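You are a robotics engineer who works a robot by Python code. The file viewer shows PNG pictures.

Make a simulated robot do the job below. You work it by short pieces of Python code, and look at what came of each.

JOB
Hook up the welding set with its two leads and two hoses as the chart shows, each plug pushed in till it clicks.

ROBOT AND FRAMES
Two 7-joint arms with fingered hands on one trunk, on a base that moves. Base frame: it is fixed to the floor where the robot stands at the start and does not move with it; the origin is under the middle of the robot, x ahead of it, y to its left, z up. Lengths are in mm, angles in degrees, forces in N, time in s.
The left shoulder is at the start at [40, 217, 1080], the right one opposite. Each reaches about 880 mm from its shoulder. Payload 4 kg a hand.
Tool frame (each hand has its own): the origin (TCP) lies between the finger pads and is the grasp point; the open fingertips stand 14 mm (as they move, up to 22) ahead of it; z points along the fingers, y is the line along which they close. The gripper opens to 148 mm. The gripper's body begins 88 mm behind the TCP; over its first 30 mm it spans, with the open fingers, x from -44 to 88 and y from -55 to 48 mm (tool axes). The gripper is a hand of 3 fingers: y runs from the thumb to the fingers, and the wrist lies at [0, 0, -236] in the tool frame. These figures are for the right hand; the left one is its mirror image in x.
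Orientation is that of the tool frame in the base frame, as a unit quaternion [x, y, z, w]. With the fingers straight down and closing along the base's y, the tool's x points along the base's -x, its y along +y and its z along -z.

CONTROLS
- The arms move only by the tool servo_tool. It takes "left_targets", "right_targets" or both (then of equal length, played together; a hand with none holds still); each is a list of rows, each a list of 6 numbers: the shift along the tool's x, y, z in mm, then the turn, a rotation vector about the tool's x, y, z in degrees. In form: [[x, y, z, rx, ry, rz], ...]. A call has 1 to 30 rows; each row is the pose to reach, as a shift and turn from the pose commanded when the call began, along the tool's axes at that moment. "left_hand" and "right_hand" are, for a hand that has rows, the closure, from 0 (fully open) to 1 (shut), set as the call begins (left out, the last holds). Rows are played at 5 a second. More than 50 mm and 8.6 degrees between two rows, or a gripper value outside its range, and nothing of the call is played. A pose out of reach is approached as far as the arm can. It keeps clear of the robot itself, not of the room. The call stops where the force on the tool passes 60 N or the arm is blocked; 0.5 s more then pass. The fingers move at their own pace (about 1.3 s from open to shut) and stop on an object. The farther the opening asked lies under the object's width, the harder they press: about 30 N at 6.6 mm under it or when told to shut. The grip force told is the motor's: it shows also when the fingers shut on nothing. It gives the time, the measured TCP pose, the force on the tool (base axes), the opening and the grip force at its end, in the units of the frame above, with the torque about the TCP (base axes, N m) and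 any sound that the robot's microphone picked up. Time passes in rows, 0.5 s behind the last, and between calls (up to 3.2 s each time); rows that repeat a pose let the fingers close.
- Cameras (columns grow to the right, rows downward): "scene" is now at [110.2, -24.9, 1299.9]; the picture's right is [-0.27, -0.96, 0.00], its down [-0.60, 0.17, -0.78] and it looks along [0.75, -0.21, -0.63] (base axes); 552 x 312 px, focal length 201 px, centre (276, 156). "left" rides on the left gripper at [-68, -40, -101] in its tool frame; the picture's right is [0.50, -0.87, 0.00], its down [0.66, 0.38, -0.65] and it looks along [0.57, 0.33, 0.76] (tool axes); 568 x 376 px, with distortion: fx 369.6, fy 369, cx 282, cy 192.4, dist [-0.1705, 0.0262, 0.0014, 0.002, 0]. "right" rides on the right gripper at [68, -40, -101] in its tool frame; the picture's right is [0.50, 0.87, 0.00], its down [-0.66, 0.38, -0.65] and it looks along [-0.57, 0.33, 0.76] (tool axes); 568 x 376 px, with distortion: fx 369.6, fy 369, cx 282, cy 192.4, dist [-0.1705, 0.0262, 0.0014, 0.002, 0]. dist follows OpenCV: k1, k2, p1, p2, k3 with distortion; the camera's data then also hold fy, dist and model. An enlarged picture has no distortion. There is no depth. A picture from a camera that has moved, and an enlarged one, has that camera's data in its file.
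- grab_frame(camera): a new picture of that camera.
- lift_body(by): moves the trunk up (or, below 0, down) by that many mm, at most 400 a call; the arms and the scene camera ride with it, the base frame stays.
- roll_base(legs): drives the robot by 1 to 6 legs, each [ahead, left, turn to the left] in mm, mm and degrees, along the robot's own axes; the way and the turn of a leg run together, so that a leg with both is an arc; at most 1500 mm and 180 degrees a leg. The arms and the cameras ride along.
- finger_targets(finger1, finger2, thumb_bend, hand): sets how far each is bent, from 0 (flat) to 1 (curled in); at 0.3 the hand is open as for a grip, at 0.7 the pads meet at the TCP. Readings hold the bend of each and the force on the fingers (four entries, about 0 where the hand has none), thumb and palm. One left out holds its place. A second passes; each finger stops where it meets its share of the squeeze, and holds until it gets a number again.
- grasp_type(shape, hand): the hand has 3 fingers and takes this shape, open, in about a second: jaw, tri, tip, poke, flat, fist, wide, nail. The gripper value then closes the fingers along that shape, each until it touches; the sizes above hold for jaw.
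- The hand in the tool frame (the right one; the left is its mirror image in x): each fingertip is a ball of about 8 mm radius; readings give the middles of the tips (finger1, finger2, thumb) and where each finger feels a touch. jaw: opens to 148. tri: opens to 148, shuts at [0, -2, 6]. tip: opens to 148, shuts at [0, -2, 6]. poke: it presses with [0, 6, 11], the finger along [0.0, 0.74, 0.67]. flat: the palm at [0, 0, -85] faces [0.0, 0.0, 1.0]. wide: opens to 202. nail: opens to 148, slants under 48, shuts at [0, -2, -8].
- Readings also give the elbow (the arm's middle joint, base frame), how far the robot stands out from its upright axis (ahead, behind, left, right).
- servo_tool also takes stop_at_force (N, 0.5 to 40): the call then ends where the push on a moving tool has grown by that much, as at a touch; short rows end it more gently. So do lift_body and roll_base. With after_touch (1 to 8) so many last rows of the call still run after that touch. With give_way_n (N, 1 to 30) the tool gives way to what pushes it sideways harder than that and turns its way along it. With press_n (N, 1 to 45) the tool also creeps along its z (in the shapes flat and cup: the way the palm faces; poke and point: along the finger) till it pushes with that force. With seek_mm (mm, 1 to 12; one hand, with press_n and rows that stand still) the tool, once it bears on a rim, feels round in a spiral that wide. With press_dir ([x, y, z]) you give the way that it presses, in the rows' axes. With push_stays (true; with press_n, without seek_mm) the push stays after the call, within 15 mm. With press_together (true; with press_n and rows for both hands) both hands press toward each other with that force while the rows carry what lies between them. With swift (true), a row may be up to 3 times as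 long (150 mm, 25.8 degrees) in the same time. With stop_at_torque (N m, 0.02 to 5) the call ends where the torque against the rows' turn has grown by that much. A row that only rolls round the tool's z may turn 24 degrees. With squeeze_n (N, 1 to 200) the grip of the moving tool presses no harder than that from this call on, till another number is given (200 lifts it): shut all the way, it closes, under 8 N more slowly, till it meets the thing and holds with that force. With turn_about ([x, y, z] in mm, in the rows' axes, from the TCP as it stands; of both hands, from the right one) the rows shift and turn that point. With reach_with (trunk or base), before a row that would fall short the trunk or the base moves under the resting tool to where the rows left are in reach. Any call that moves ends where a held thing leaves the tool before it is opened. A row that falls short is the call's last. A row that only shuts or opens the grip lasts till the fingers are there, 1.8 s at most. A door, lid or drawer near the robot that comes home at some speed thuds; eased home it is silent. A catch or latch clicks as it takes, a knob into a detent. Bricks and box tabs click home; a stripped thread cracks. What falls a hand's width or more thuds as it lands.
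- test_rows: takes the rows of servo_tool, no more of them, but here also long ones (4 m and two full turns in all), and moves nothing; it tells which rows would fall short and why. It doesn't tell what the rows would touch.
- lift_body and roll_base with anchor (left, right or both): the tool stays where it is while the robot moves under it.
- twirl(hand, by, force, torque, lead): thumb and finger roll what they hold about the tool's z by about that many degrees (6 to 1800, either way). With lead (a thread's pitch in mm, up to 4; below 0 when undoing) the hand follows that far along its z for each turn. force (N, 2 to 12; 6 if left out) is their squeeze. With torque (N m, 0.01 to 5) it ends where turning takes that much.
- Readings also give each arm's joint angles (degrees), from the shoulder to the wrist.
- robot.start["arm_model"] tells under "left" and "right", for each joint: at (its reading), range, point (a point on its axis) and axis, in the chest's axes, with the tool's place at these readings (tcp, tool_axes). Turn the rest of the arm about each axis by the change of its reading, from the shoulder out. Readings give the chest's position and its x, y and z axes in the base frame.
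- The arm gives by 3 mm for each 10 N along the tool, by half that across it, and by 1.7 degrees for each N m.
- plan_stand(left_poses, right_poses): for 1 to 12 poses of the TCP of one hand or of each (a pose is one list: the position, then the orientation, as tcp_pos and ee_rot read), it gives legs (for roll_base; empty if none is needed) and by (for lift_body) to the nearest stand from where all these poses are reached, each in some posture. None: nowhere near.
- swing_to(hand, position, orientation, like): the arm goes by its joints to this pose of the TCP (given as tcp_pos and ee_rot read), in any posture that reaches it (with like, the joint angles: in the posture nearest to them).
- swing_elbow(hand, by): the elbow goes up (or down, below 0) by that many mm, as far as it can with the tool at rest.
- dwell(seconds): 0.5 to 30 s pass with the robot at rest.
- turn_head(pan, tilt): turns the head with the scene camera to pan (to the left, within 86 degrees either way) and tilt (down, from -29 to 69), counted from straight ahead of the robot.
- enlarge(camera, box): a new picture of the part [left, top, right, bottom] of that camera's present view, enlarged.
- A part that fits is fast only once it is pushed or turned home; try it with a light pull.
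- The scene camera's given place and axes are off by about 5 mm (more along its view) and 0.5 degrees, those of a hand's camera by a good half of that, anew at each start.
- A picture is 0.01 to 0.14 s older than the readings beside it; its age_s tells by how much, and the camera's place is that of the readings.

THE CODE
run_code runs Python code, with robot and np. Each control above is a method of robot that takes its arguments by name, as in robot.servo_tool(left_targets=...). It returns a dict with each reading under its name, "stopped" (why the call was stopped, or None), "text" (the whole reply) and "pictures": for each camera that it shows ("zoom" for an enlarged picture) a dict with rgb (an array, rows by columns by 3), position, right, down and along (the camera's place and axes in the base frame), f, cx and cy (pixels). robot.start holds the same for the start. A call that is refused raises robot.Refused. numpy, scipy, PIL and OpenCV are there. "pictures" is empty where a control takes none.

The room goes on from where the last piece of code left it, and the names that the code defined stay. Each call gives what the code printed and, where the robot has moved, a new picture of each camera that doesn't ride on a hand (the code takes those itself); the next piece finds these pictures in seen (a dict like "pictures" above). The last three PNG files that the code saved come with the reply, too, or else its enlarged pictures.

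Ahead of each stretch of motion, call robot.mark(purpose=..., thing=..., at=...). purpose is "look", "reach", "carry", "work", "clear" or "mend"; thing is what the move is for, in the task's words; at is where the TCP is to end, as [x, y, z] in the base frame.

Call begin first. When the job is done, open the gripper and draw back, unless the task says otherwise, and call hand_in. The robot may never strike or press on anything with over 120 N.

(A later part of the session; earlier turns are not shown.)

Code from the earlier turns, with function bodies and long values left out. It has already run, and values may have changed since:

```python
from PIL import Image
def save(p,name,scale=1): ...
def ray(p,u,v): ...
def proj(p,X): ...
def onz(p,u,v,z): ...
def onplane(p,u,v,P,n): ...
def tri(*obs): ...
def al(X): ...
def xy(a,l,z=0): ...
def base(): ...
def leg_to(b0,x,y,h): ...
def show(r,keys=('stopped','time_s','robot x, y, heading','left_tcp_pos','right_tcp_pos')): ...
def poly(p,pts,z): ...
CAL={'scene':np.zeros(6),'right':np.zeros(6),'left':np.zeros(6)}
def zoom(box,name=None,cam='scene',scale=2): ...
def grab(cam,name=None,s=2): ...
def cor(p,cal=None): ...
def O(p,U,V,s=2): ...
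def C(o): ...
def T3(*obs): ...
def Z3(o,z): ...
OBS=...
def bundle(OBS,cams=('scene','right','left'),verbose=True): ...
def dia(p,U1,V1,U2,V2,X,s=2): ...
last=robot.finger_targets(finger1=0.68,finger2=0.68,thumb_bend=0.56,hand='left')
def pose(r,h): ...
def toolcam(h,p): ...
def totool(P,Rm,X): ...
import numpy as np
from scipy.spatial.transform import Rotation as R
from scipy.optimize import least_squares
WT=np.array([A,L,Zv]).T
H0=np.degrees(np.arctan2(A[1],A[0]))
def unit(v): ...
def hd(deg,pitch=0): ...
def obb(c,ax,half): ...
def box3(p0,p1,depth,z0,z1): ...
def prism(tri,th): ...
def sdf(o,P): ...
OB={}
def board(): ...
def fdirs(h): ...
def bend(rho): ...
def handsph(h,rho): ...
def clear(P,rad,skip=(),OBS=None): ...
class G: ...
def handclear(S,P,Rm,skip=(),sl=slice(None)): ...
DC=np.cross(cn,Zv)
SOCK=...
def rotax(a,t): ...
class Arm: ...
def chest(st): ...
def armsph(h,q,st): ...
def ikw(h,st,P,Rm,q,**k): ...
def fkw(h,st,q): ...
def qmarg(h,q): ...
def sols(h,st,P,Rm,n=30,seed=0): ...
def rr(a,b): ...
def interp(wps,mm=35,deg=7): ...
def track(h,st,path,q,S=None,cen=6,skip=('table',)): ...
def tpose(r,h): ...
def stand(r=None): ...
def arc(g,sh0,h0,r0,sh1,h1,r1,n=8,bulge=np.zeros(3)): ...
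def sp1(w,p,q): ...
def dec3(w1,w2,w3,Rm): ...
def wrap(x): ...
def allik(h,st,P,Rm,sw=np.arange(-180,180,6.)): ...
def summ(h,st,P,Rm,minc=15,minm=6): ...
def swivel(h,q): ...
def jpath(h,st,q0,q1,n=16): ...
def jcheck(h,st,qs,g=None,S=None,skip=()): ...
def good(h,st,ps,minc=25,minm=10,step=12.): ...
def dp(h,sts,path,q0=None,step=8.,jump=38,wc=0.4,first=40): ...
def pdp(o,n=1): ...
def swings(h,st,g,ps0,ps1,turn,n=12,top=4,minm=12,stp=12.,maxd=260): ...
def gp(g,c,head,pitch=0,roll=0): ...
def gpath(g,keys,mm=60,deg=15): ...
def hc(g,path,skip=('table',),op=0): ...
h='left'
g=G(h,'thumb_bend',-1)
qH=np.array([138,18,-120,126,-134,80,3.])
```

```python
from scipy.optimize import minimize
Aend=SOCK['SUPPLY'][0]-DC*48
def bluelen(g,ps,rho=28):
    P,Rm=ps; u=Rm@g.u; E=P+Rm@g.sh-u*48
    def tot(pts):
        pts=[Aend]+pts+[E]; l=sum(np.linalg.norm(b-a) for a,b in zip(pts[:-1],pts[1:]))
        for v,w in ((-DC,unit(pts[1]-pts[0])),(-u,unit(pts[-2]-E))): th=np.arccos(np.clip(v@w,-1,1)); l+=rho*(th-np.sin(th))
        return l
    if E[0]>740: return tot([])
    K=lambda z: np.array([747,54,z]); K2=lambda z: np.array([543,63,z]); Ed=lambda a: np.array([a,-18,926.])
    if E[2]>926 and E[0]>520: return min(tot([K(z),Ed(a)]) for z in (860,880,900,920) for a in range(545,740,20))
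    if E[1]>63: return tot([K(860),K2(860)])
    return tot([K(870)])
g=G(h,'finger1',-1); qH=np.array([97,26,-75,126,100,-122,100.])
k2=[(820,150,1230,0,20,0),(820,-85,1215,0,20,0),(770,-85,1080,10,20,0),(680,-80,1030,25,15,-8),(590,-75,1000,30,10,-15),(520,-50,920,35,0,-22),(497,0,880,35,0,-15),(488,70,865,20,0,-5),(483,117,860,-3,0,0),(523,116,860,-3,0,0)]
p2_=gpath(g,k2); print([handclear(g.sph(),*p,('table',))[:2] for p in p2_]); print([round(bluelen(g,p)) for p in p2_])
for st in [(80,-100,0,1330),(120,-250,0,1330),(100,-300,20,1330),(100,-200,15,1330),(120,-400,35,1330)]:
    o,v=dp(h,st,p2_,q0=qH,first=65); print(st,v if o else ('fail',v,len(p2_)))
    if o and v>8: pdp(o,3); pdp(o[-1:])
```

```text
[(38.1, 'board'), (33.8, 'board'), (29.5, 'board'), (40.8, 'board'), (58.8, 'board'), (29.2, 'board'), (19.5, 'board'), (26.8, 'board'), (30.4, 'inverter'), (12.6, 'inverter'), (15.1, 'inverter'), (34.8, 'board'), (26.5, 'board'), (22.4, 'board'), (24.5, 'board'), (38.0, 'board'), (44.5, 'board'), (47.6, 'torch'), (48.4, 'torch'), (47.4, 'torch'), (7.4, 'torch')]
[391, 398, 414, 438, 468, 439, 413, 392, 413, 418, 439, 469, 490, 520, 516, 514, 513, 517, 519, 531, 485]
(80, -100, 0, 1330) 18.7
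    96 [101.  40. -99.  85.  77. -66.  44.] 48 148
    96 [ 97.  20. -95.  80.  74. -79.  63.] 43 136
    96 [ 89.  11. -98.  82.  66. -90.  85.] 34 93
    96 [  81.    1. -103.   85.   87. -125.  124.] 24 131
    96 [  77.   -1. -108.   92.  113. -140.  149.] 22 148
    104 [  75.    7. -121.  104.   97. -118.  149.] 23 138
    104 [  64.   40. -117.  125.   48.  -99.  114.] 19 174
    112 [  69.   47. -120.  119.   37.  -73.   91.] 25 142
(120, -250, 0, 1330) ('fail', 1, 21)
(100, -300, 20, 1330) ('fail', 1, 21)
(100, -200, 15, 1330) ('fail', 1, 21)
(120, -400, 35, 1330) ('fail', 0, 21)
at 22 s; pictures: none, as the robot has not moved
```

```python
gA=G('left','finger2',-1); gB=G('left','finger1',-1)
X,d=SOCK['SUPPLY']; cS=X-d*26
kA=[(907,278,813,190,0,-9),(907,288,880,192,0,-9),(900,290,920,240,0,0),(870,260,930,300,0,25),(*(cS-d*30+[8,25,25]),336.3,0,40),(*(cS-d*22),336.3,0,40),(*cS,336.3,0,40)]
pA_=gpath(gA,kA); print([handclear(gA.sph(3),*p,('table',))[:2] for p in pA_])
kB=[(905,237,813,191,0,-8),(900,260,950,191,0,-8),(860,280,1150,230,10,0),(820,280,1230,270,20,0)]
pB_=gpath(gB,kB)
for st in [(780,800,-90,1230),(780,800,-90,1130),(800,810,-105,1230),(800,810,-105,1150),(850,820,-105,1150),(850,820,-115,1200)]:
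    o,v=dp('left',st,pA_); print(st,v if o else ('fail',v,len(pA_)))
    if o and v>8: pdp(o,4); pdp(o[-1:])
```

```text
[(11.2, 'cooler'), (17.5, 'cooler'), (23.7, 'cooler'), (41.3, 'cooler'), (47.1, 'cooler'), (47.9, 'cooler'), (51.2, 'cooler'), (49.4, 'cooler'), (50.5, 'cooler'), (52.4, 'cooler'), (53.7, 'cooler'), (56.1, 'cooler'), (46.8, 'cooler'), (40.4, 'cooler'), (38.8, 'cooler'), (27.7, 'cooler'), (5.7, 'cooler')]
(780, 800, -90, 1230) 10.6
    -16 [  27.   -9.   15.   94.  142.  141. -111.] 14 69
    8 [ 27.   6.  -5. 112. 151. 146. -62.] 13 68
    16 [ 28.   8. -18. 119. 143. 144.  -1.] 20 70
    16 [ 26.   3. -29. 115. 130. 126.  64.] 26 66
    16 [ 29.  -1. -33.  90. 127. 100. 107.] 22 50
    16 [ 29.  -1. -33.  90. 127. 100. 107.] 22 50
(780, 800, -90, 1130) 13.7
    56 [  47.   37.  -45.  103.   98.  -97. -155.] 17 38
    48 [  51.   33.  -37.  117.  103. -121. -106.] 27 55
    56 [  59.   32.  -49.  122.   98. -127.  -41.] 22 74
    56 [  58.   22.  -58.  121.   82. -141.   21.] 23 95
    64 [  60.   17.  -71.  100.   58. -125.   35.] 39 50
    64 [  60.   17.  -71.  100.   58. -125.   35.] 39 50
(800, 810, -105, 1230) 9.5
    64 [  25.   48.  -35.  104.   84.  -79. -163.] 9 32
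    48 [  23.   41.  -19.  122.   86. -110. -115.] 22 58
    48 [  29.   38.  -29.  129.   80. -125.  -48.] 15 84
    40 [  29.   26.  -37.  124.   55. -135.    4.] 20 81
    48 [  36.   24.  -50.  100.   34. -118.   24.] 44 50
    48 [  36.   24.  -50.  100.   34. -118.   24.] 44 50
(800, 810, -105, 1150) 10.8
    56 [  28.   47.  -26.  112.   94.  -97. -151.] 21 29
    48 [  35.   44.  -21.  126.  102. -123. -100.] 18 46
    56 [  47.   45.  -37.  132.   99. -132.  -32.] 12 67
    64 [  55.   38.  -59.  129.   86. -144.   35.] 15 118
    80 [  65.   34.  -82.  108.   67. -127.   55.] 36 50
    80 [  65.   34.  -82.  108.   67. -127.   55.] 36 50
(850, 820, -105, 1150) 6.8
(850, 820, -115, 1200) 10.0
    32 [  11.   30.    2.  113.   87. -115. -154.] 18 32
    32 [  18.   32.   -1.  129.   97. -138. -100.] 15 50
    48 [  29.   41.  -24.  134.   91. -139.  -30.] 10 77
    56 [  40.   37.  -48.  128.   76. -148.   35.] 16 113
    48 [  35.   27.  -45.  105.   43. -132.   35.] 32 50
    48 [  35.   27.  -45.  105.   43. -132.   35.] 32 50
at 22 s; pictures: none, as the robot has not moved
```

```python
st=(745,800,-90,1150)
o,v=dp('left',st,pA_); print(v); pdp(o,3)
print('wall min over swivels',[min(clear(*(lambda S:(S[:,:3],S[:,3]))(armsph('left',q,st)[0]),OBS={'wall':OB['wall']})[0] for s,q,m in allik('left',st,*p)) for p in pA_[::3]])
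qc=np.array(last['left_joint angles']); print(fkw('left',st,qc)[0])
res=[]
for c,hh in [((907,300,960),192),((900,330,1020),200),((880,330,1080),200),((860,300,1120),210),((880,250,1150),220),((900,300,1000),220)]:
    ps=gp(gA,c,hh,0,-9)
    for s1,q1,m1 in good('left',st,ps,minm=10):
        if q1[5]>0: continue
        ca,ch,pl=jcheck('left',st,jpath('left',st,qc,q1,14),None,gA.sph(3))
        a,b=pl[0,:3],pl[-1,:3]; t=np.clip((pl[:,:3]-a)@(b-a)/((b-a)@(b-a)),0,1); dev=np.linalg.norm(pl[:,:3]-a-np.outer(t,b-a),axis=1).max()
        res.append((round(dev),round(min(a[2],b[2])-pl[:,2].min()),ca[:2],ch[:2],c,hh,int(s1),q1.round(0),pl))
res.sort(key=lambda r:r[0])
for r in res[:12]: print(r[:8])
print(res[0][8].round(0)[:,:3].T)
```

```text
12.6
    32 [  34.   25.  -18.  101.   99. -121. -159.] 13 32
    40 [  42.   32.  -25.  112.  105. -124. -129.] 32 68
    48 [  48.   35.  -35.  122.  101. -128.  -78.] 22 80
    48 [  49.   31.  -39.  124.   94. -133.  -33.] 20 92
    48 [  48.   24.  -48.  122.   75. -140.    9.] 22 72
    56 [  52.   18.  -63.  102.   51. -125.   29.] 39 34
wall min over swivels [28.3, 14.1, 23.5, 47.4, 102.9, 178.4]
[ 865.441  300.131 1253.652]
(164, 0, (52.6, 'wall'), (20.7, 'board'), (900, 300, 1000), 220, 120, array([ 130.,   43., -134.,  122.,   97.,  -46., -112.]))
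(170, 0, (30.5, 'wall'), (31.2, 'board'), (900, 300, 1000), 220, 108, array([ 120.,   48., -118.,  122.,   99.,  -59., -109.]))
(200, 0, (56.6, 'wall'), (61.7, 'board'), (880, 330, 1080), 200, 120, array([ 141.,   42., -134.,  117.,  133.,  -47., -155.]))
(204, 0, (34.3, 'wall'), (63.4, 'board'), (880, 330, 1080), 200, 108, array([ 131.,   47., -119.,  117.,  128.,  -59., -144.]))
(220, 0, (29.4, 'wall'), (16.7, 'board'), (900, 300, 1000), 220, 72, array([  79.,   49.,  -63.,  122.,  107., -102., -101.]))
(223, 0, (39.9, 'wall'), (9.5, 'cooler'), (907, 300, 960), 192, 60, array([  62.,   46.,  -46.,  111.,  116., -106., -141.]))
(232, 0, (82.5, 'wall'), (65.9, 'board'), (860, 300, 1120), 210, 120, array([ 141.,   37., -128.,  111.,  133.,  -53., -139.]))
(237, 0, (33.2, 'wall'), (30.8, 'board'), (900, 330, 1020), 200, 60, array([  70.,   47.,  -46.,  120.,  122., -112., -119.]))
(238, 0, (62.5, 'wall'), (63.4, 'board'), (860, 300, 1120), 210, 108, array([ 132.,   42., -114.,  111.,  128.,  -65., -130.]))
(241, 0, (50.8, 'wall'), (18.3, 'board'), (900, 300, 1000), 220, 60, array([  68.,   43.,  -47.,  122.,  111., -117.,  -96.]))
(247, 0, (30.8, 'wall'), (45.7, 'board'), (880, 330, 1080), 200, 72, array([  92.,   48.,  -64.,  117.,  126., -100., -121.]))
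(248, 0, (69.0, 'wall'), (17.4, 'cooler'), (907, 300, 960), 192, 48, array([  55.,   39.,  -32.,  111.,  119., -121., -134.]))
[[ 865.  840.  808.  774.  743.  718.  703.  702.  715.  740.  776.  819.  864.  909.]
 [ 300.  304.  311.  320.  326.  325.  312.  289.  259.  231.  213.  214.  241.  294.]
 [1254. 1236. 1224. 1222. 1229. 1242. 1257. 1265. 1259. 1234. 1190. 1131. 1067. 1007.]]
at 22 s; pictures: none, as the robot has not moved
```

```python
st=(745,800,-90,1230); res=[]
import itertools
for c0,c1,c2,hh,rl in itertools.product((920,980),(300,380),(980,1050,1120),(195,220),(-9,-25)):
    ps=gp(gA,(c0,c1,c2),hh,0,rl)
    for s1,q1,m1 in good('left',st,ps,minm=10):
        if q1[5]>0 or s1<30: continue
        ca,ch,pl=jcheck('left',st,jpath('left',st,qc,q1,12),None,gA.sph(3))
        a,b=pl[0,:3],pl[-1,:3]; t=np.clip((pl[:,:3]-a)@(b-a)/((b-a)@(b-a)),0,1); dev=np.linalg.norm(pl[:,:3]-a-np.outer(t,b-a),axis=1).max()
        if min(ca[0],ch[0])>35: res.append((round(dev),ca[:2],ch[:2],(c0,c1,c2),hh,rl,int(s1),q1.round(0),pl))
res.sort(key=lambda r:r[0]+r[6]*0.8)
for r in res[:14]: print(r[:8])
print(res[0][8].round(0)[:,:3].T)
```

```text
(148, (38.9, 'wall'), (67.8, 'board'), (920, 300, 1050), 220, -9, 120, array([ 128.,   46., -136.,  123.,   91.,  -43., -112.]))
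(163, (44.7, 'wall'), (117.8, 'board'), (920, 300, 1120), 220, -9, 120, array([ 138.,   44., -137.,  120.,  110.,  -46., -123.]))
(169, (54.4, 'wall'), (79.5, 'board'), (920, 300, 1120), 220, -25, 120, array([ 136.,   43., -133.,  131.,   85.,  -58.,  -97.]))
(232, (45.4, 'wall'), (61.9, 'board'), (920, 380, 980), 195, -9, 48, array([  35.,   43.,  -23.,  130.,  114., -121., -129.]))
(225, (36.9, 'wall'), (81.3, 'cooler'), (920, 300, 1050), 220, -9, 60, array([  61.,   46.,  -45.,  123.,  106., -114., -102.]))
(245, (58.6, 'wall'), (71.4, 'cooler'), (980, 380, 980), 195, -9, 36, array([  27.,   39.,   -4.,  126.,  127., -140., -129.]))
(239, (54.0, 'wall'), (73.6, 'board'), (920, 300, 1050), 195, -25, 48, array([  49.,   42.,  -29.,  125.,  104., -117., -135.]))
(239, (42.7, 'wall'), (70.7, 'board'), (980, 300, 1050), 220, -25, 48, array([  46.,   44.,  -26.,  132.,  101., -132., -106.]))
(241, (37.4, 'wall'), (82.9, 'board'), (920, 380, 1050), 195, -9, 48, array([  48.,   45.,  -25.,  130.,  127., -126., -118.]))
(251, (59.3, 'wall'), (84.8, 'board'), (980, 300, 1050), 195, -25, 36, array([  41.,   39.,  -10.,  122.,  113., -130., -141.]))
(245, (60.8, 'wall'), (79.0, 'cooler'), (920, 300, 1050), 195, -9, 48, array([  55.,   40.,  -31.,  112.,  120., -122., -131.]))
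(256, (42.8, 'wall'), (101.4, 'board'), (980, 380, 1050), 195, -9, 36, array([  39.,   42.,   -6.,  126.,  143., -147., -114.]))
(237, (52.4, 'wall'), (67.9, 'board'), (920, 300, 1050), 220, -25, 60, array([  60.,   43.,  -47.,  133.,   96., -125.,  -95.]))
(260, (65.2, 'wall'), (72.2, 'cooler'), (980, 300, 1050), 195, -9, 36, array([  48.,   38.,  -14.,  109.,  131., -141., -129.]))
[[ 865.  839.  804.  768.  738.  720.  720.  739.  774.  823.  876.  929.]
 [ 300.  303.  310.  318.  319.  306.  280.  246.  217.  209.  233.  294.]
 [1334. 1310. 1295. 1293. 1301. 1314. 1319. 1305. 1266. 1204. 1129. 1057.]]
at 22 s; pictures: none, as the robot has not moved
```

```python
lib5=r'''
def rows_of(h,path,r=None):
    P0,R0_=tpose(r or last,h)
    return [[*map(float,R0_.T@(P-P0)),*map(float,np.degrees(R.from_matrix(R0_.T@Rm).as_rotvec()))] for P,Rm in path]
def timed(wps,mm=35,deg=7.5,n=None,ease=True,smooth=0):
    D=[wps[0]]+interp(wps,2,0.5)
    if smooth:
        from scipy.ndimage import gaussian_filter1d as gf
        P=np.array([p for p,_ in D]); k=min(len(P)-1,4*smooth); Pp=np.vstack([2*P[0]-P[k:0:-1],P,2*P[-1]-P[-2:-k-2:-1]]); P=gf(Pp,smooth,axis=0)[k:k+len(P)]; P[0]=D[0][0];P[-1]=D[-1][0]; D=[(p,r) for p,(_,r) in zip(P,D)]
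    s=np.r_[0,np.cumsum([max(np.linalg.norm(b[0]-a[0])/mm,rr(a[1],b[1])/deg,1e-6) for a,b in zip(D[:-1],D[1:])])]
    n=n or max(1,int(np.ceil(s[-1]+(1.5 if ease else 0))))
    v=np.ones(n)
    if ease and n>2: v[0]=.55;v[-1]=.35;v[-2]=.75
    t=np.cumsum(v)/v.sum()*s[-1]; out=[]
    for x in t:
        i=min(np.searchsorted(s,x,'right')-1,len(D)-2); f=(x-s[i])/(s[i+1]-s[i]); a,b=D[i],D[i+1]
        out.append((a[0]+(b[0]-a[0])*f,a[1]@R.from_rotvec(R.from_matrix(a[1].T@b[1]).as_rotvec()*f).as_matrix()))
    return out
def rep(h,tgt=None):
    r=last; P,Rm=tpose(r,h); q=np.array(r[h+'_joint angles'])
    print(h,'stop',r['stopped'],'t',r['time_s'],'P',P.round(1),'F',(WT.T@np.array(r[h+'_contact_force'])).round(1),'T',(WT.T@np.array(r[h+'_torque'])).round(2),'q',q.round(0),'sw',round(swivel(h,q)),'elbow',al(np.array(r[h+'_elbow'])).round(0),
      ('err %s %.2f'%((P-tgt[0]).round(1),rr(Rm,tgt[1])) if tgt is not None else ''))
    known=('time_s','left_','right_','trunk travel','robot x','stands out','chest ','head pan')
    for ln in r['text'].split('\n'):
        if not ln.startswith(known) or 'touch' in ln or 'mean' in ln: print('  >>',ln)
def fing(h): r=last; print(h,'tips',r[h+'_fingertips'],'bend',r[h+'_bend'],'ff',r[h+'_finger forces'],'w',r[h+'_grip_width'],'gf',r[h+'_grip_force'])
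def mv(h,wps,mm=35,deg=7.5,n=None,hold=0,smooth=0,test=False,ease=True,**kw):
    global last
    path=timed([tpose(last,h)]+list(wps),mm,deg,n,ease,smooth); path+=[path[-1]]*hold
    if test:
        r=robot.test_rows(**{h+'_targets':rows_of(h,path[:30])}); print(len(path),r['text']); return path
    while path:
        k=len(path) if len(path)<=30 else min(30,(len(path)+1)//2); part,path=path[:k],path[k:]
        last=robot.servo_tool(**{h+'_targets':rows_of(h,part)},**kw)
        if last['stopped']: break
    rep(h,wps[-1]); return last
def sw_to(h,ps,like):
    global last
    last=robot.swing_to(hand=h,position=[float(x) for x in WT@ps[0]],orientation=[float(x) for x in R.from_matrix(WT@ps[1]).as_quat()],like=[float(x) for x in like]); rep(h,ps)
def drive(*targets,**kw):
    global last
    b=base(); legs=[]
    for a,l,hh in targets:
        T=xy(a,l); legs.append(leg_to(b,T[0],T[1],hh+H0)); b=np.array([T[0],T[1],hh+H0])
    last=robot.roll_base(legs=legs,**kw); print('stand',np.round(stand(),1),last['stopped'],'chest',al(np.array(last['chest position'])),last['chest axes'][2],[ln for ln in last['text'].split('\n') if 'cut' in ln or 'sound' in ln])
def mark(p,thing,P): robot.mark(purpose=p,thing=thing,at=[float(x) for x in (WT@np.array(P,float)).round()])
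def zoomat(X,half,name=None,cam='scene',scale=2):
    p=grab(cam); u,v=proj(cor(p),WT@np.array(X,float)); H,W=p['rgb'].shape[:2]; hv=half*H/W
    u=np.clip(u,half,W-half);v=np.clip(v,hv,H-hv); return zoom([u-half,v-hv,u+half,v+hv],name,cam,scale)
'''
open('lib5.py','w').write(lib5); exec(lib5)
mark('reach','blue water hose plug',(907,278,813))
drive((745,800,-90))
last=robot.turn_head(pan=12,tilt=50)
last=robot.finger_targets(finger1=0.685,finger2=0.575,thumb_bend=0.70,hand='left'); fing('left'); rep('left'); rep('right')
SC1=zoomat((900,200,830),70,'z1.png')
```

```text
stand [ 747.   799.3  -90.2 1228.9] None chest [ 741.8  791.6 1228.9] [-0.0029, -0.0065, 1.0] []
left tips [[-10.6, 6.9, 6.3], [27.3, 16.3, 6.3], [0.8, -7.9, 5.7]] bend [0.68, 0.57, 0.7] ff [0.0, 0.1, 0.1, 0.1, 0.0, 0.1] w 2.0 gf 0.0
left stop None t 27.6 P [ 850.2  312.  1337.7] F [ 0.9 -0.1  0.2] T [ 0.03 -0.01  0.01] q [ 136.   17. -106.   68.  -98.  134.  -89.] sw 114 elbow [1041.  508. 1483.] 
  >> left_mean force: [-0.12, 0.15, -0.05]
  >> right_mean force: [0.01, -0.09, -0.06]
right stop None t 27.6 P [ 472.8  435.4 1384.3] F [ 0.  -0.1  0.1] T [-0.01 -0.03  0.01] q [-12. 146.  43.  88. -81. 130.  77.] sw 120 elbow [ 337.  675. 1531.] 
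  >> left_mean force: [-0.12, 0.15, -0.05]
  >> right_mean force: [0.01, -0.09, -0.06]
at 28 s; pictures: scene, z1.png
```

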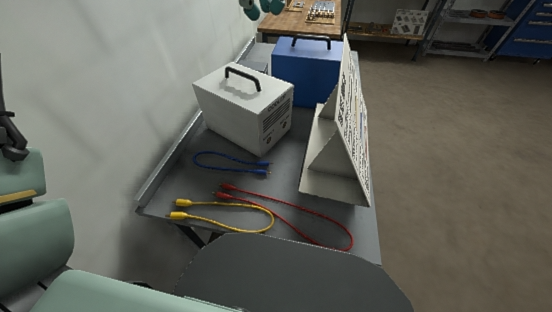

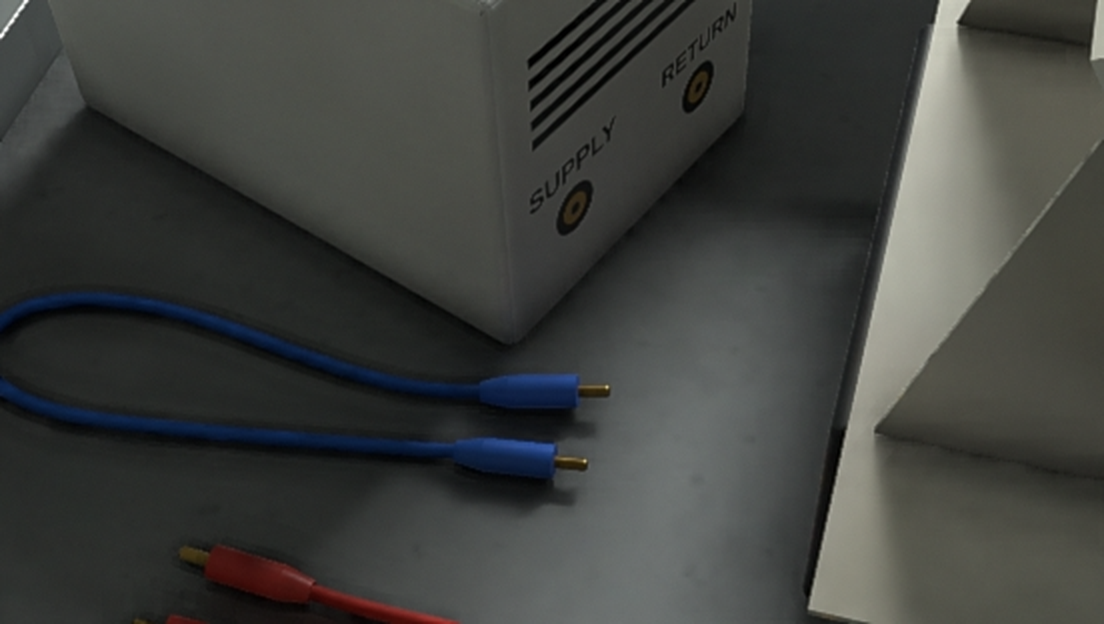

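```python
for k,uv in {'SUPPLY':(574,207),'RETURN':(698,86),'bi_tip':(610,390),'bo_tip':(587,464),'bi_end':(482,392),'bo_end':(456,452),'coolFLbot':(511,344),'chartbaseBL':(809,610),'ri_tip':(182,552)}.items():
    print(k,(proj(cor(SC1),WT@T3(*OBS[k])[0])*2+.5).round(0),uv); OBS[k].append(O(SC1,*uv))
def stand(r=None):
    r=r or last; b=r['robot x, y, heading']; c=WT.T@np.array(r['chest position']); hh=b[2]-H0; c=c-4*hd(hh); return (c[0],c[1],hh,c[2])
st=stand(); qc=np.array(last['left_joint angles'])
def pick_q(h,st,ps,sw,sign):
    c=[(abs(s-sw),s,q,m) for s,q,m in allik(h,st,*ps,sw=np.arange(-60,150,4.)) if q[5]*sign>0 and m>4]; c.sort(key=lambda x:x[0]); return c[0][2]
ps1=gp(gA,(920,300,1120),220,0,-9); q1=pick_q('left',st,ps1,120,-1)
ps2=gp(gA,(915,295,965),192,0,-9); q2=pick_q('left',st,ps2,44,-1)
print(q1.round(0),q2.round(0))
ca,ch,pl=jcheck('left',st,jpath('left',st,qc,q1,20),None,gA.sph(3)); print(ca,ch)
ca,ch,pl=jcheck('left',st,jpath('left',st,q1,q2,12),None,gA.sph(3)); print(ca,ch,pl[:,:3].round(0).T)
```

```text
SUPPLY [572. 208.] (574, 207)
RETURN [696.  86.] (698, 86)
bi_tip [607. 392.] (610, 390)
bo_tip [585. 466.] (587, 464)
bi_end [478. 393.] (482, 392)
bo_end [452. 453.] (456, 452)
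coolFLbot [510. 345.] (511, 344)
chartbaseBL [806. 613.] (809, 610)
ri_tip [180. 554.] (182, 552)
[ 139.   45. -138.  121.  110.  -46. -123.] [  41.   37.  -26.  110.  110. -119. -144.]
(45.1, 'wall', 6, 19) (117.2, 'board', 7, 16)
(45.1, 'wall', 6, 0) (57.6, 'cooler', 18, 11) [[ 929.  899.  873.  850.  832.  820.  815.  819.  831.  852.  882.  920.]
 [ 294.  296.  299.  302.  304.  303.  301.  296.  290.  285.  282.  286.]
 [1127. 1111. 1098. 1088. 1080. 1073. 1066. 1057. 1044. 1026. 1002.  972.]]
at 28 s; pictures: none, as the robot has not moved
```

```python
sw_to('left',ps1,q1)
if not last['stopped'] and last['left_joint angles'][5]<0:
    sw_to('left',ps2,q2)
LC1=grab('left','l.png')
```

```text
left stop None t 34.0 P [ 928.2  292.8 1126.5] F [-1.2 -1.4  0.8] T [ 0.02 -0.03  0.  ] q [ 138.   47. -135.  122.  109.  -49. -121.] sw 117 elbow [1213.  566. 1415.] err [-0.7 -1.2 -0.4] 0.30
left stop None t 38.3 P [920.1 286.1 972.3] F [-0.7  0.1  0.7] T [ 0.03 -0.03  0.  ] q [  44.   39.  -29.  111.  109. -115. -145.] sw 48 elbow [1176.  538. 1036.] err [0.1 0.5 0.4] 0.18
at 38 s; pictures: scene, l.png
```

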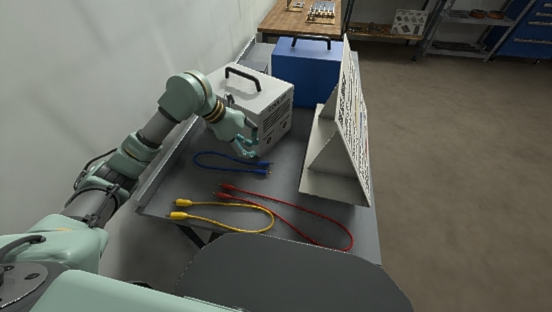

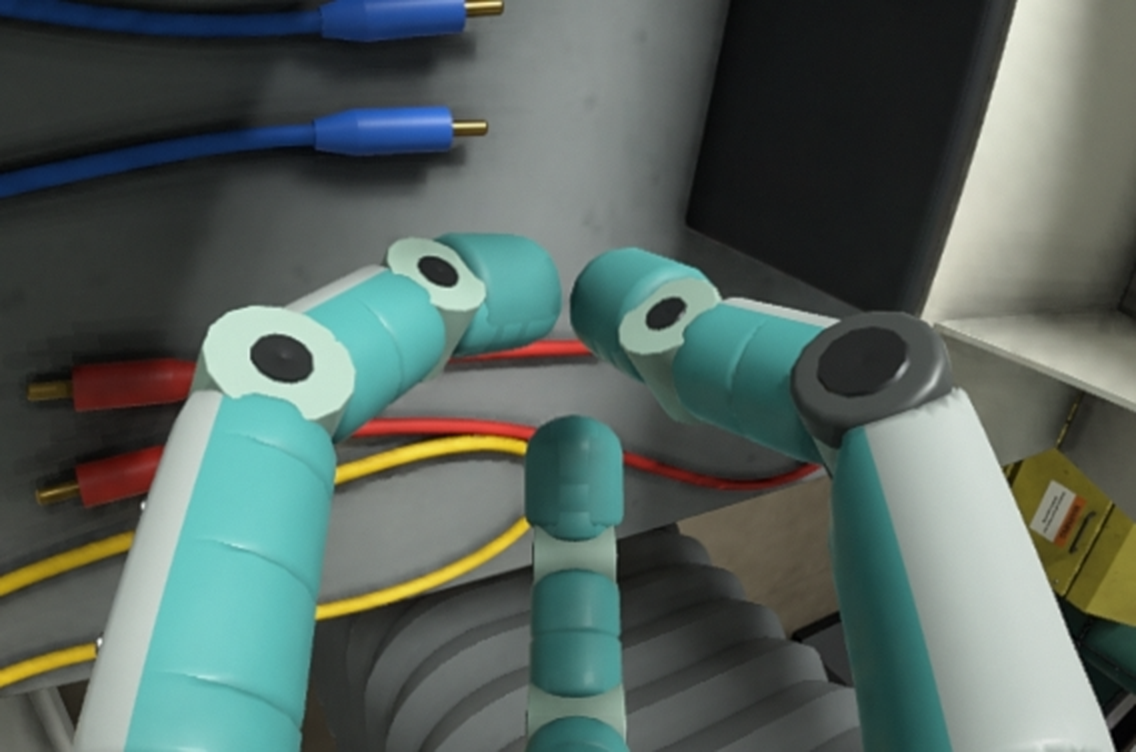

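```python
from PIL import ImageDraw
def tips(h,r=None):
    r=r or last; P,Rm=tpose(r,h); return [P+Rm@np.array(t) for t in r[h+'_fingertips']]
def over(p,name,pts=(),balls=(),segs=(),s=2):
    im=Image.fromarray(p['rgb']); im=im.resize((im.width*s,im.height*s),Image.LANCZOS); d=ImageDraw.Draw(im); q=cor(p); pj=lambda X:(proj(q,WT@np.array(X,float))+.5)*s-.5
    for X in pts: u,v=pj(X); d.line([u-7,v,u+7,v],fill=(255,0,255)); d.line([u,v-7,u,v+7],fill=(255,0,255))
    for X,r in balls:
        w=unit(np.array(X)-WT.T@q['position']); e1=unit(np.cross(w,[.2,.3,.9])); e2=np.cross(w,e1)
        d.line([tuple(pj(X+r*(e1*np.cos(t)+e2*np.sin(t)))) for t in np.linspace(0,2*np.pi,30)],fill=(255,255,0))
    for sg in segs: d.line([tuple(pj(X)) for X in sg],fill=(0,255,0))
    im.save(name)
LC2=zoom([130,0,290,106],None,'left'); over(LC2,'z1.png',pts=[T3(*OBS[k])[0] for k in ('bo_tip','bo_sh','bo_end','bi_tip','bi_sh','bi_end')])
LC3=zoom([180,100,400,290],None,'left'); over(LC3,'z2.png',balls=[(t,8) for t in tips('left')])
SC2=zoomat(np.mean(tips('left'),0),40); over(SC2,'z3.png',balls=[(t,8) for t in tips('left')])
P,Rm=tpose(last,'left'); print(Rm.T@(WT.T@LC1['position']-P))
```

```text
[ -69.301  -40.921 -100.818]
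at 38 s; pictures: z1.png, z2.png, z3.png
```

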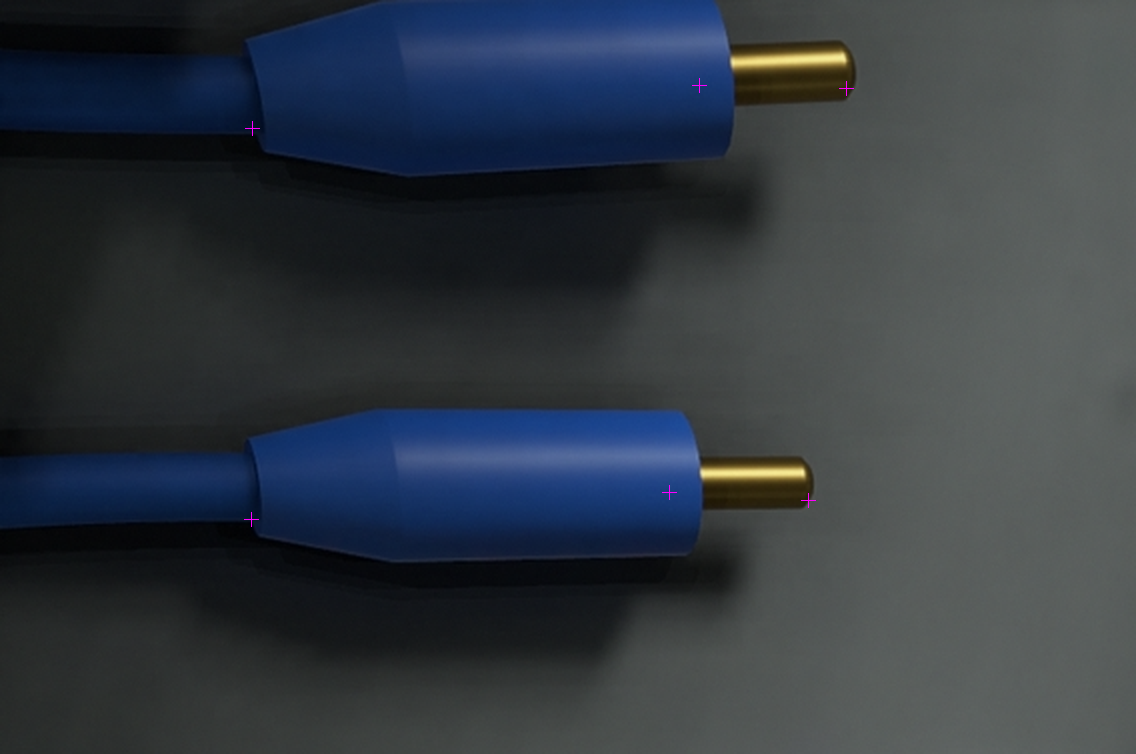

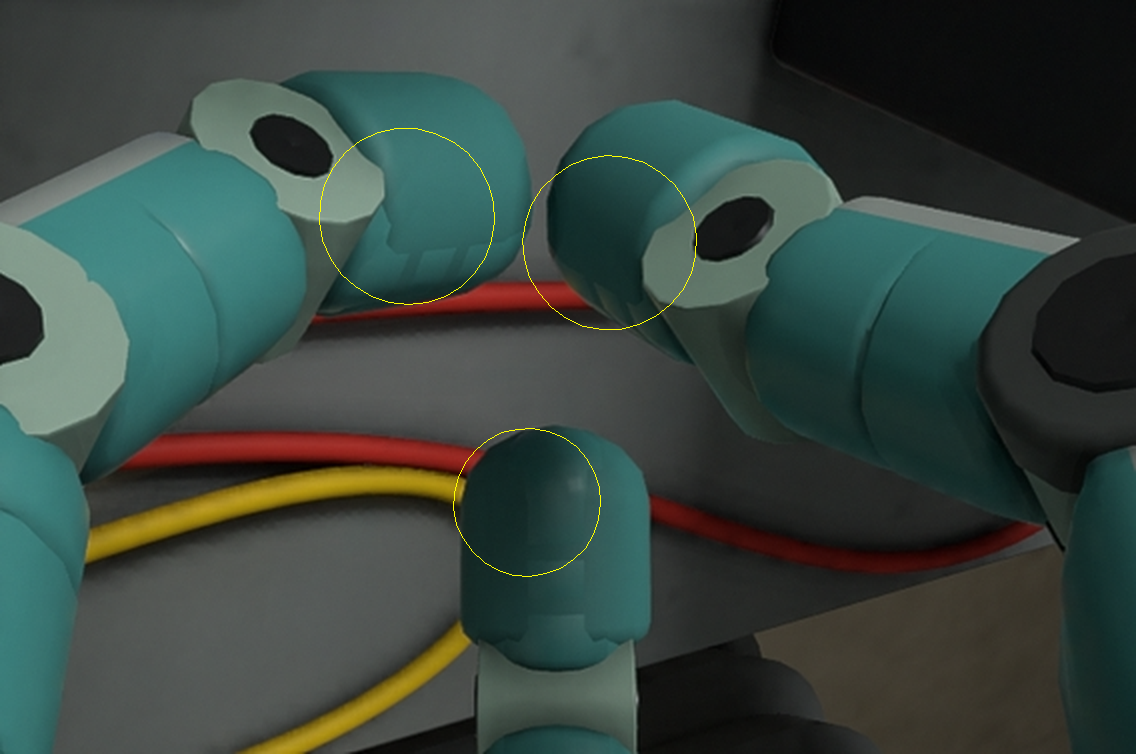

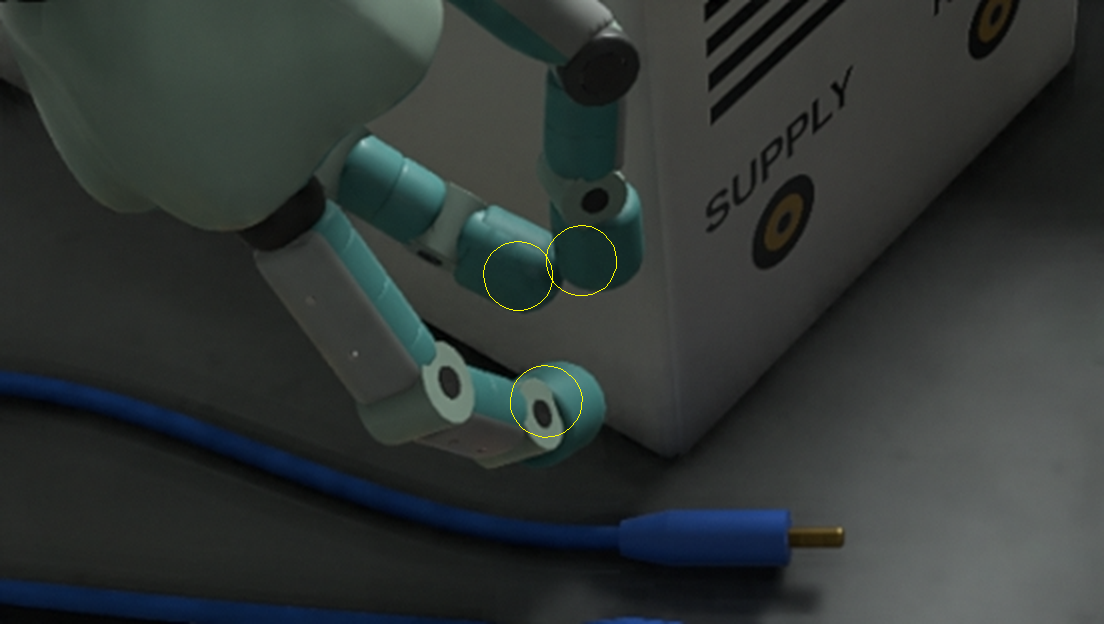

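```python
for k,uv in {'bo_tip':(811,482),'bo_sh':(689,482),'bo_end':(254,488),'bi_tip':(853,70),'bi_sh':(720,74),'bi_end':(256,94)}.items(): OBS[k].append(O(LC2,*uv))
OBS['ri_tip'].append(O(LC1,29,390)); OBS['ro_tip'].append(O(LC1,39,495))
OBS['SUPPLY'].append(O(SC2,783,221)); OBS['bi_tip'].append(O(SC2,844,537)); OBS['bi_end'].append(O(SC2,621,538))
t=tips('left')
KNOWN=[(t[0],O(LC3,436,195)),(t[1],O(LC3,556,503)),(t[2],O(LC3,636,215)),(t[0],O(SC2,526,274)),(t[1],O(SC2,562,404)),(t[2],O(SC2,597,253))]
def bundle(OBS,cams=('scene','right','left'),verbose=()):
    names=[n for n in OBS if len(OBS[n])>1]
    X0=np.array([tri(*[C(o) for o in OBS[n]])[0] for n in names])
    sig={'scene':np.array([4,4,7,.5,.5,.5]),'right':np.array([3,3,4,.3,.3,.3]),'left':np.array([3,3,4,.3,.3,.3])}
    RAYS={}
    for o in [o for n in names for o in OBS[n]]+[o for _,o in KNOWN]:
        q=cor(o[0],{o[0]['cam']:np.zeros(6)}); M=np.array([q['right'],q['down'],q['along']]).T; RAYS[id(o)]=(q['position'],M,M.T@ray(q,o[1],o[2])[1])
    def res(v):
        cal={c:v[6*i:6*i+6] for i,c in enumerate(cams)}; X=v[6*len(cams):].reshape(-1,3); out=[cal[c]/sig[c] for c in cams]; Rc={c:R.from_rotvec(np.radians(cal[c][3:])).as_matrix() for c in cams}
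        def e(o,x):
            p,M,dc=RAYS[id(o)]; c=o[0]['cam']; w=x-p-M@cal[c][:3]; d=M@Rc[c]@dc; return w-d*(w@d),np.linalg.norm(w)
        for n,x in zip(names,X):
            for o in OBS[n]: er,dist=e(o,x); out.append(er/(0.5+0.0012*dist))
        for x,o in KNOWN: out.append(e(o,WT@x)[0]/1.3)
        return np.concatenate(out)
    s=least_squares(res,np.concatenate([CAL[c] for c in cams]+[X0.ravel()]),loss='soft_l1')
    for i,c in enumerate(cams): CAL[c]=s.x[6*i:6*i+6].copy()
    print(CAL)
    for n in verbose: print(n,*T3(*OBS[n]))
bundle(OBS,verbose=['bo_tip','bo_sh','bo_end','bi_tip','bi_sh','bi_end','SUPPLY','RETURN','coolFLbot','coolFRtop','IN','OUT','POWER','minus','tbFR','ri_tip','ro_tip'])
for x,o in KNOWN: print((proj(cor(o[0]),WT@x)*2+.5-np.array(o[1:])*2-.5).round(0))
print('tbBL',Z3(O(LC1,688,222),804.5))
```

```text
{'scene': array([-0.771,  0.13 ,  6.314, -0.043,  0.286, -0.035]), 'right': array([2.876, 2.47 , 1.972, 0.121, 0.076, 0.155]), 'left': array([-2.4  ,  1.456,  0.297,  0.026, -0.066,  0.021])}
bo_tip [866.3 274.  813.3] [0.5, 0.3, 0.7, 0.3]
bo_sh [881.8 274.8 811.9] [0.6, 0.3, 0.4]
bo_end [930.  277.1 809.4] [0.5, 0.7, 1.0, 0.2]
bi_tip [864.6 230.3 815. ] [0.6, 0.5, 0.7, 0.3, 0.7]
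bi_sh [880.2 232.4 813.4] [0.5, 0.3, 0.3]
bi_end [927.5 239.2 808.8] [0.6, 0.9, 1.0, 0.2, 0.4]
SUPPLY [898.6 154.7 859.3] [0.4, 0.8, 0.5, 0.3, 0.7]
RETURN [854.5  53.9 859.6] [0.3, 0.3, 0.4]
coolFLbot [921.7 202.3 803.2] [0.0, 0.1, 0.1]
coolFRtop [ 835.9    7.3 1017.7] [1.3, 0.1, 1.3]
IN [548.6 116.4 858.9] [0.2, 0.9, 0.7]
OUT [552.9 196.4 859.1] [0.3, 0.8, 0.8]
POWER [557.8 286.3 859.2] [0.6, 1.1, 1.2]
minus [ 641.2 -200.8  857.5] [1.1, 1.4, 0.9]
tbFR [547.7  72.4 804.4] [0.0, 0.0]
ri_tip [1034.7  357.   811.3] [0.5, 0.1, 0.5, 0.2]
ro_tip [1040.1  398.   814.5] [0.3, 0.3, 0.0]
[-1.  6.]
[ -5. -14.]
[ 1. 13.]
[-2. -0.]
[-9. -5.]
[-9.  5.]
tbBL [755.4 317.1 804.5]
at 38 s; pictures: none, as the robot has not moved
```

```python
last=robot.lift_body(by=-75); rep('left')
cA=np.array([907.6,274.4,811.5])
ps=gp(gA,cA+[0,0,22],187,0,-8)
mv('left',[ps],mm=20)
LD1=zoom([150,30,400,260],None,'left')
P,Rm=tpose(last,'left'); sh=P+Rm@gA.sh-[0,0,22]; u=Rm@gA.u
over(LD1,'z1.png',balls=[(t,8) for t in tips('left')],segs=[[sh+u*16,sh,sh-u*48]],pts=[sh,T3(*OBS['bo_tip'])[0],T3(*OBS['bo_end'])[0]])
SD1=zoomat(cA,40); over(SD1,'z2.png',balls=[(t,8) for t in tips('left')],segs=[[sh+u*16,sh,sh-u*48]])
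print(np.round(tips('left'),1), handclear(gA.sph(4),P-[0,0,22],Rm,('table',)))
```

```text
left stop None t 39.9 P [920.  285.8 896.8] F [-0.3  0.5  0.3] T [0.   0.02 0.  ] q [  44.   39.  -29.  111.  110. -116. -145.] sw 47 elbow [1174.  539.  959.] 
left stop None t 41.3 P [911.9 264.3 840.5] F [-0.5  0.5  0. ] T [-0.01 -0.   -0.03] q [  40.   33.  -27.  101.  104. -113. -160.] sw 43 elbow [1146.  541.  932.] err [ 0.1 -0.1  0.3] 0.09
  >> left joints allow a turn about the tool's z of: [10.0, -340.0]
[[919.4 258.  830.3]
 [905.4 294.5 830.4]
 [903.3 259.8 839.6]] (1.4, 'cooler', 32)
at 41 s; pictures: scene, z1.png, z2.png
```

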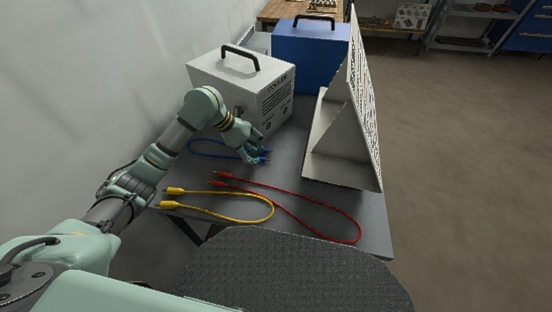

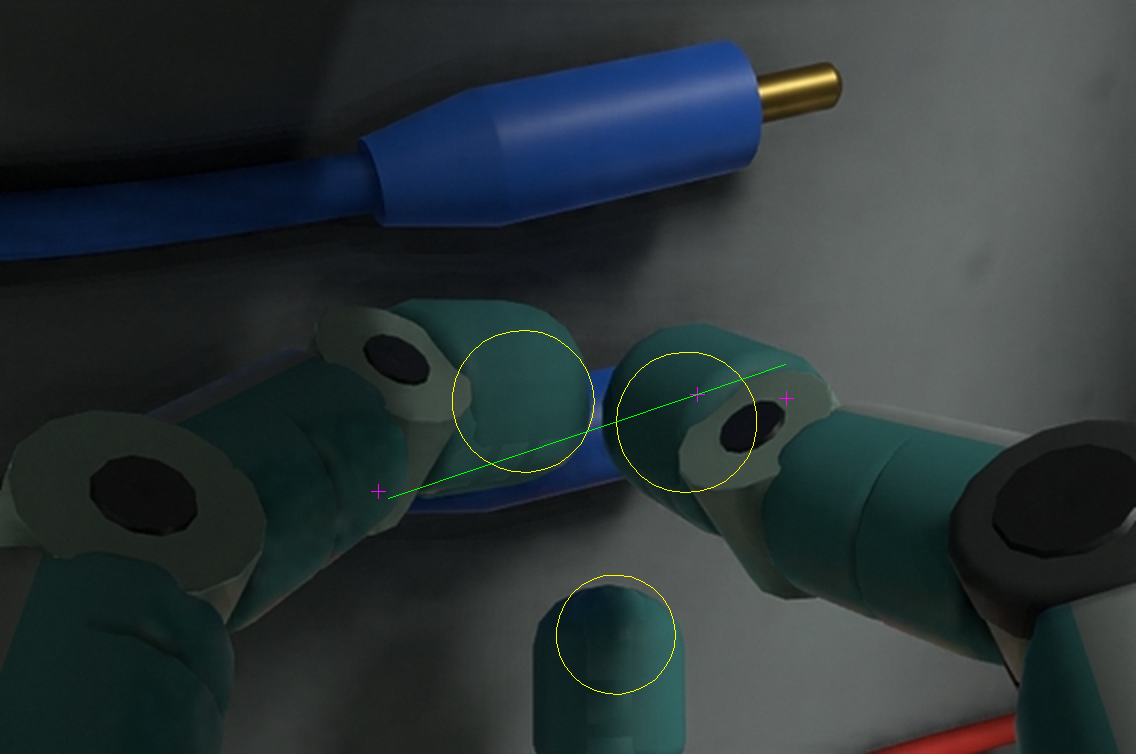

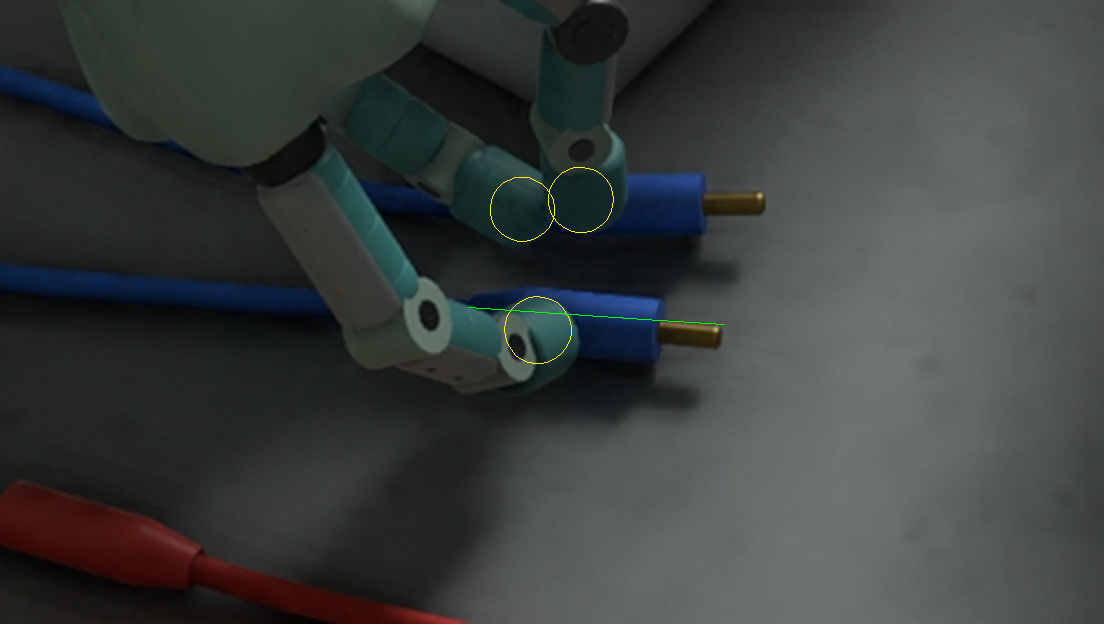

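```python
ps=gp(gA,cA+[0,0.6,12],190,0,-8); ps_b=gp(gA,cA+[0,0.6,0.5],190,0,-8)
print(handclear(gA.sph(4),*ps_b,('table',)))
mv('left',[ps,ps_b],mm=4,deg=2,stop_at_force=3); fing('left'); print(np.round(tips('left'),1))
SD2=zoomat(cA,40); over(SD2,'z2.png',balls=[(t,8) for t in tips('left')])
LD2=zoom([150,30,400,260],'z1.png','left')
```

```text
(6.9, 'cooler', 32)
left stop None t 43.0 P [912.  265.7 819.8] F [0.1 0.8 1.1] T [ 0.09  0.   -0.03] q [  36.   31.  -26.  101.  100. -112. -159.] sw 41 elbow [1136.  547.  912.] err [-0.4  0.5  1.1] 0.14
  >> left_touch: [-, [25.1, 20.5, 15.0], -]
  >> left joints allow a turn about the tool's z of: [10.0, -330.0]
left tips [[-10.6, 6.9, 6.3], [27.3, 16.3, 6.3], [0.8, -7.9, 5.7]] bend [0.68, 0.57, 0.7] ff [0.1, 1.7, 0.0, 0.0, 0.1, 0.1] w 1.9 gf 0.8
[[919.8 259.8 809.6]
 [903.9 295.5 809.8]
 [903.6 260.8 818.9]]
at 43 s; pictures: scene, z2.png, z1.png
```

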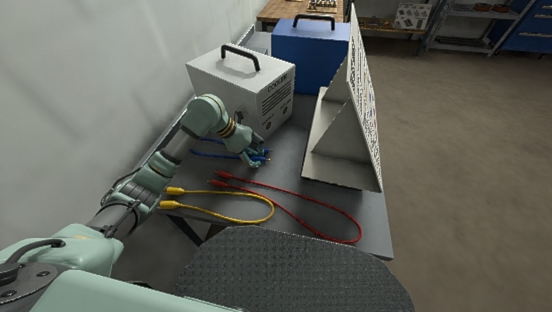

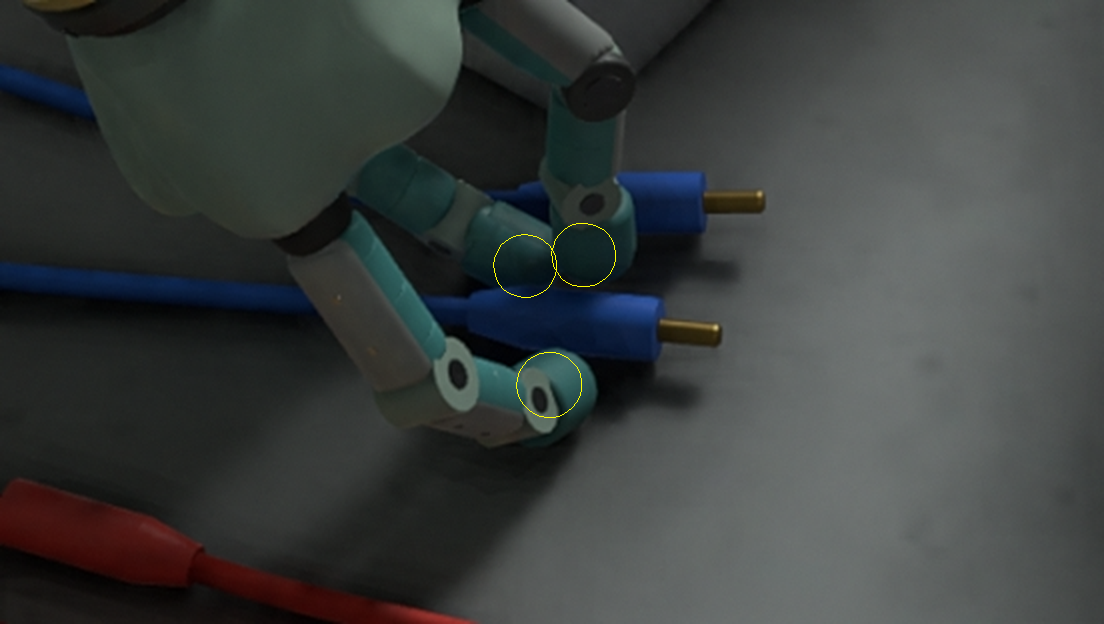

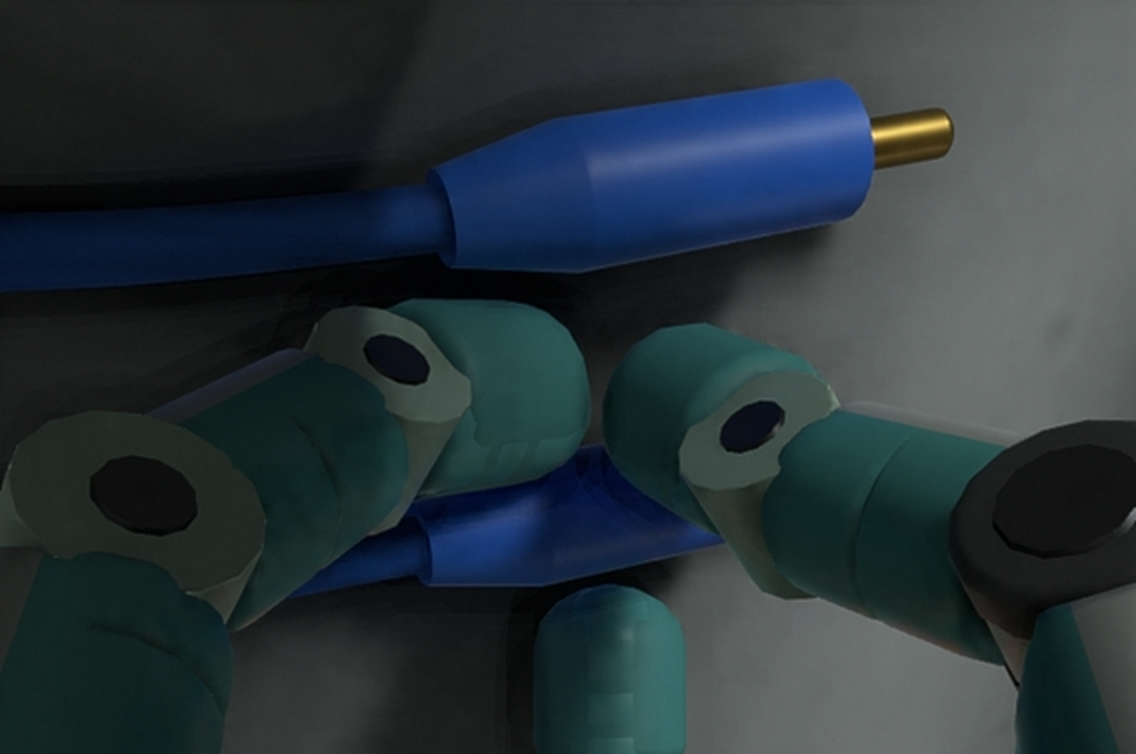

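```python
last=robot.finger_targets(finger2=0.72,hand='left'); rep('left'); fing('left'); print(np.round(tips('left'),1))
SD3=zoomat(cA,40); over(SD3,'z2.png',balls=[(t,8) for t in tips('left')])
LD3=zoom([150,30,400,260],'z1.png','left')
```

```text
left stop None t 44.0 P [911.9 266.1 819.5] F [0.3 0.2 3.2] T [ 0.09  0.03 -0.04] q [  36.   31.  -26.  101.  100. -112. -160.] sw 41 elbow [1136.  548.  913.] 
  >> left_mean force: [0.86, 0.77, 2.17]
  >> left_touch: [[-3.8, 9.0, 6.9], [16.8, 12.2, 14.6], -]
  >> right_mean force: [-0.06, 0.2, -0.32]
left tips [[-9.9, 6.3, 5.5], [20.8, 10.8, 7.9], [0.8, -7.9, 5.7]] bend [0.68, 0.61, 0.7] ff [1.7, 4.2, 0.0, 0.0, 0.1, 0.1] w 2.5 gf 3.1
[[919.2 260.6 810.4]
 [903.2 287.3 810.1]
 [903.5 261.2 818.6]]
at 44 s; pictures: scene, z2.png, z1.png
```

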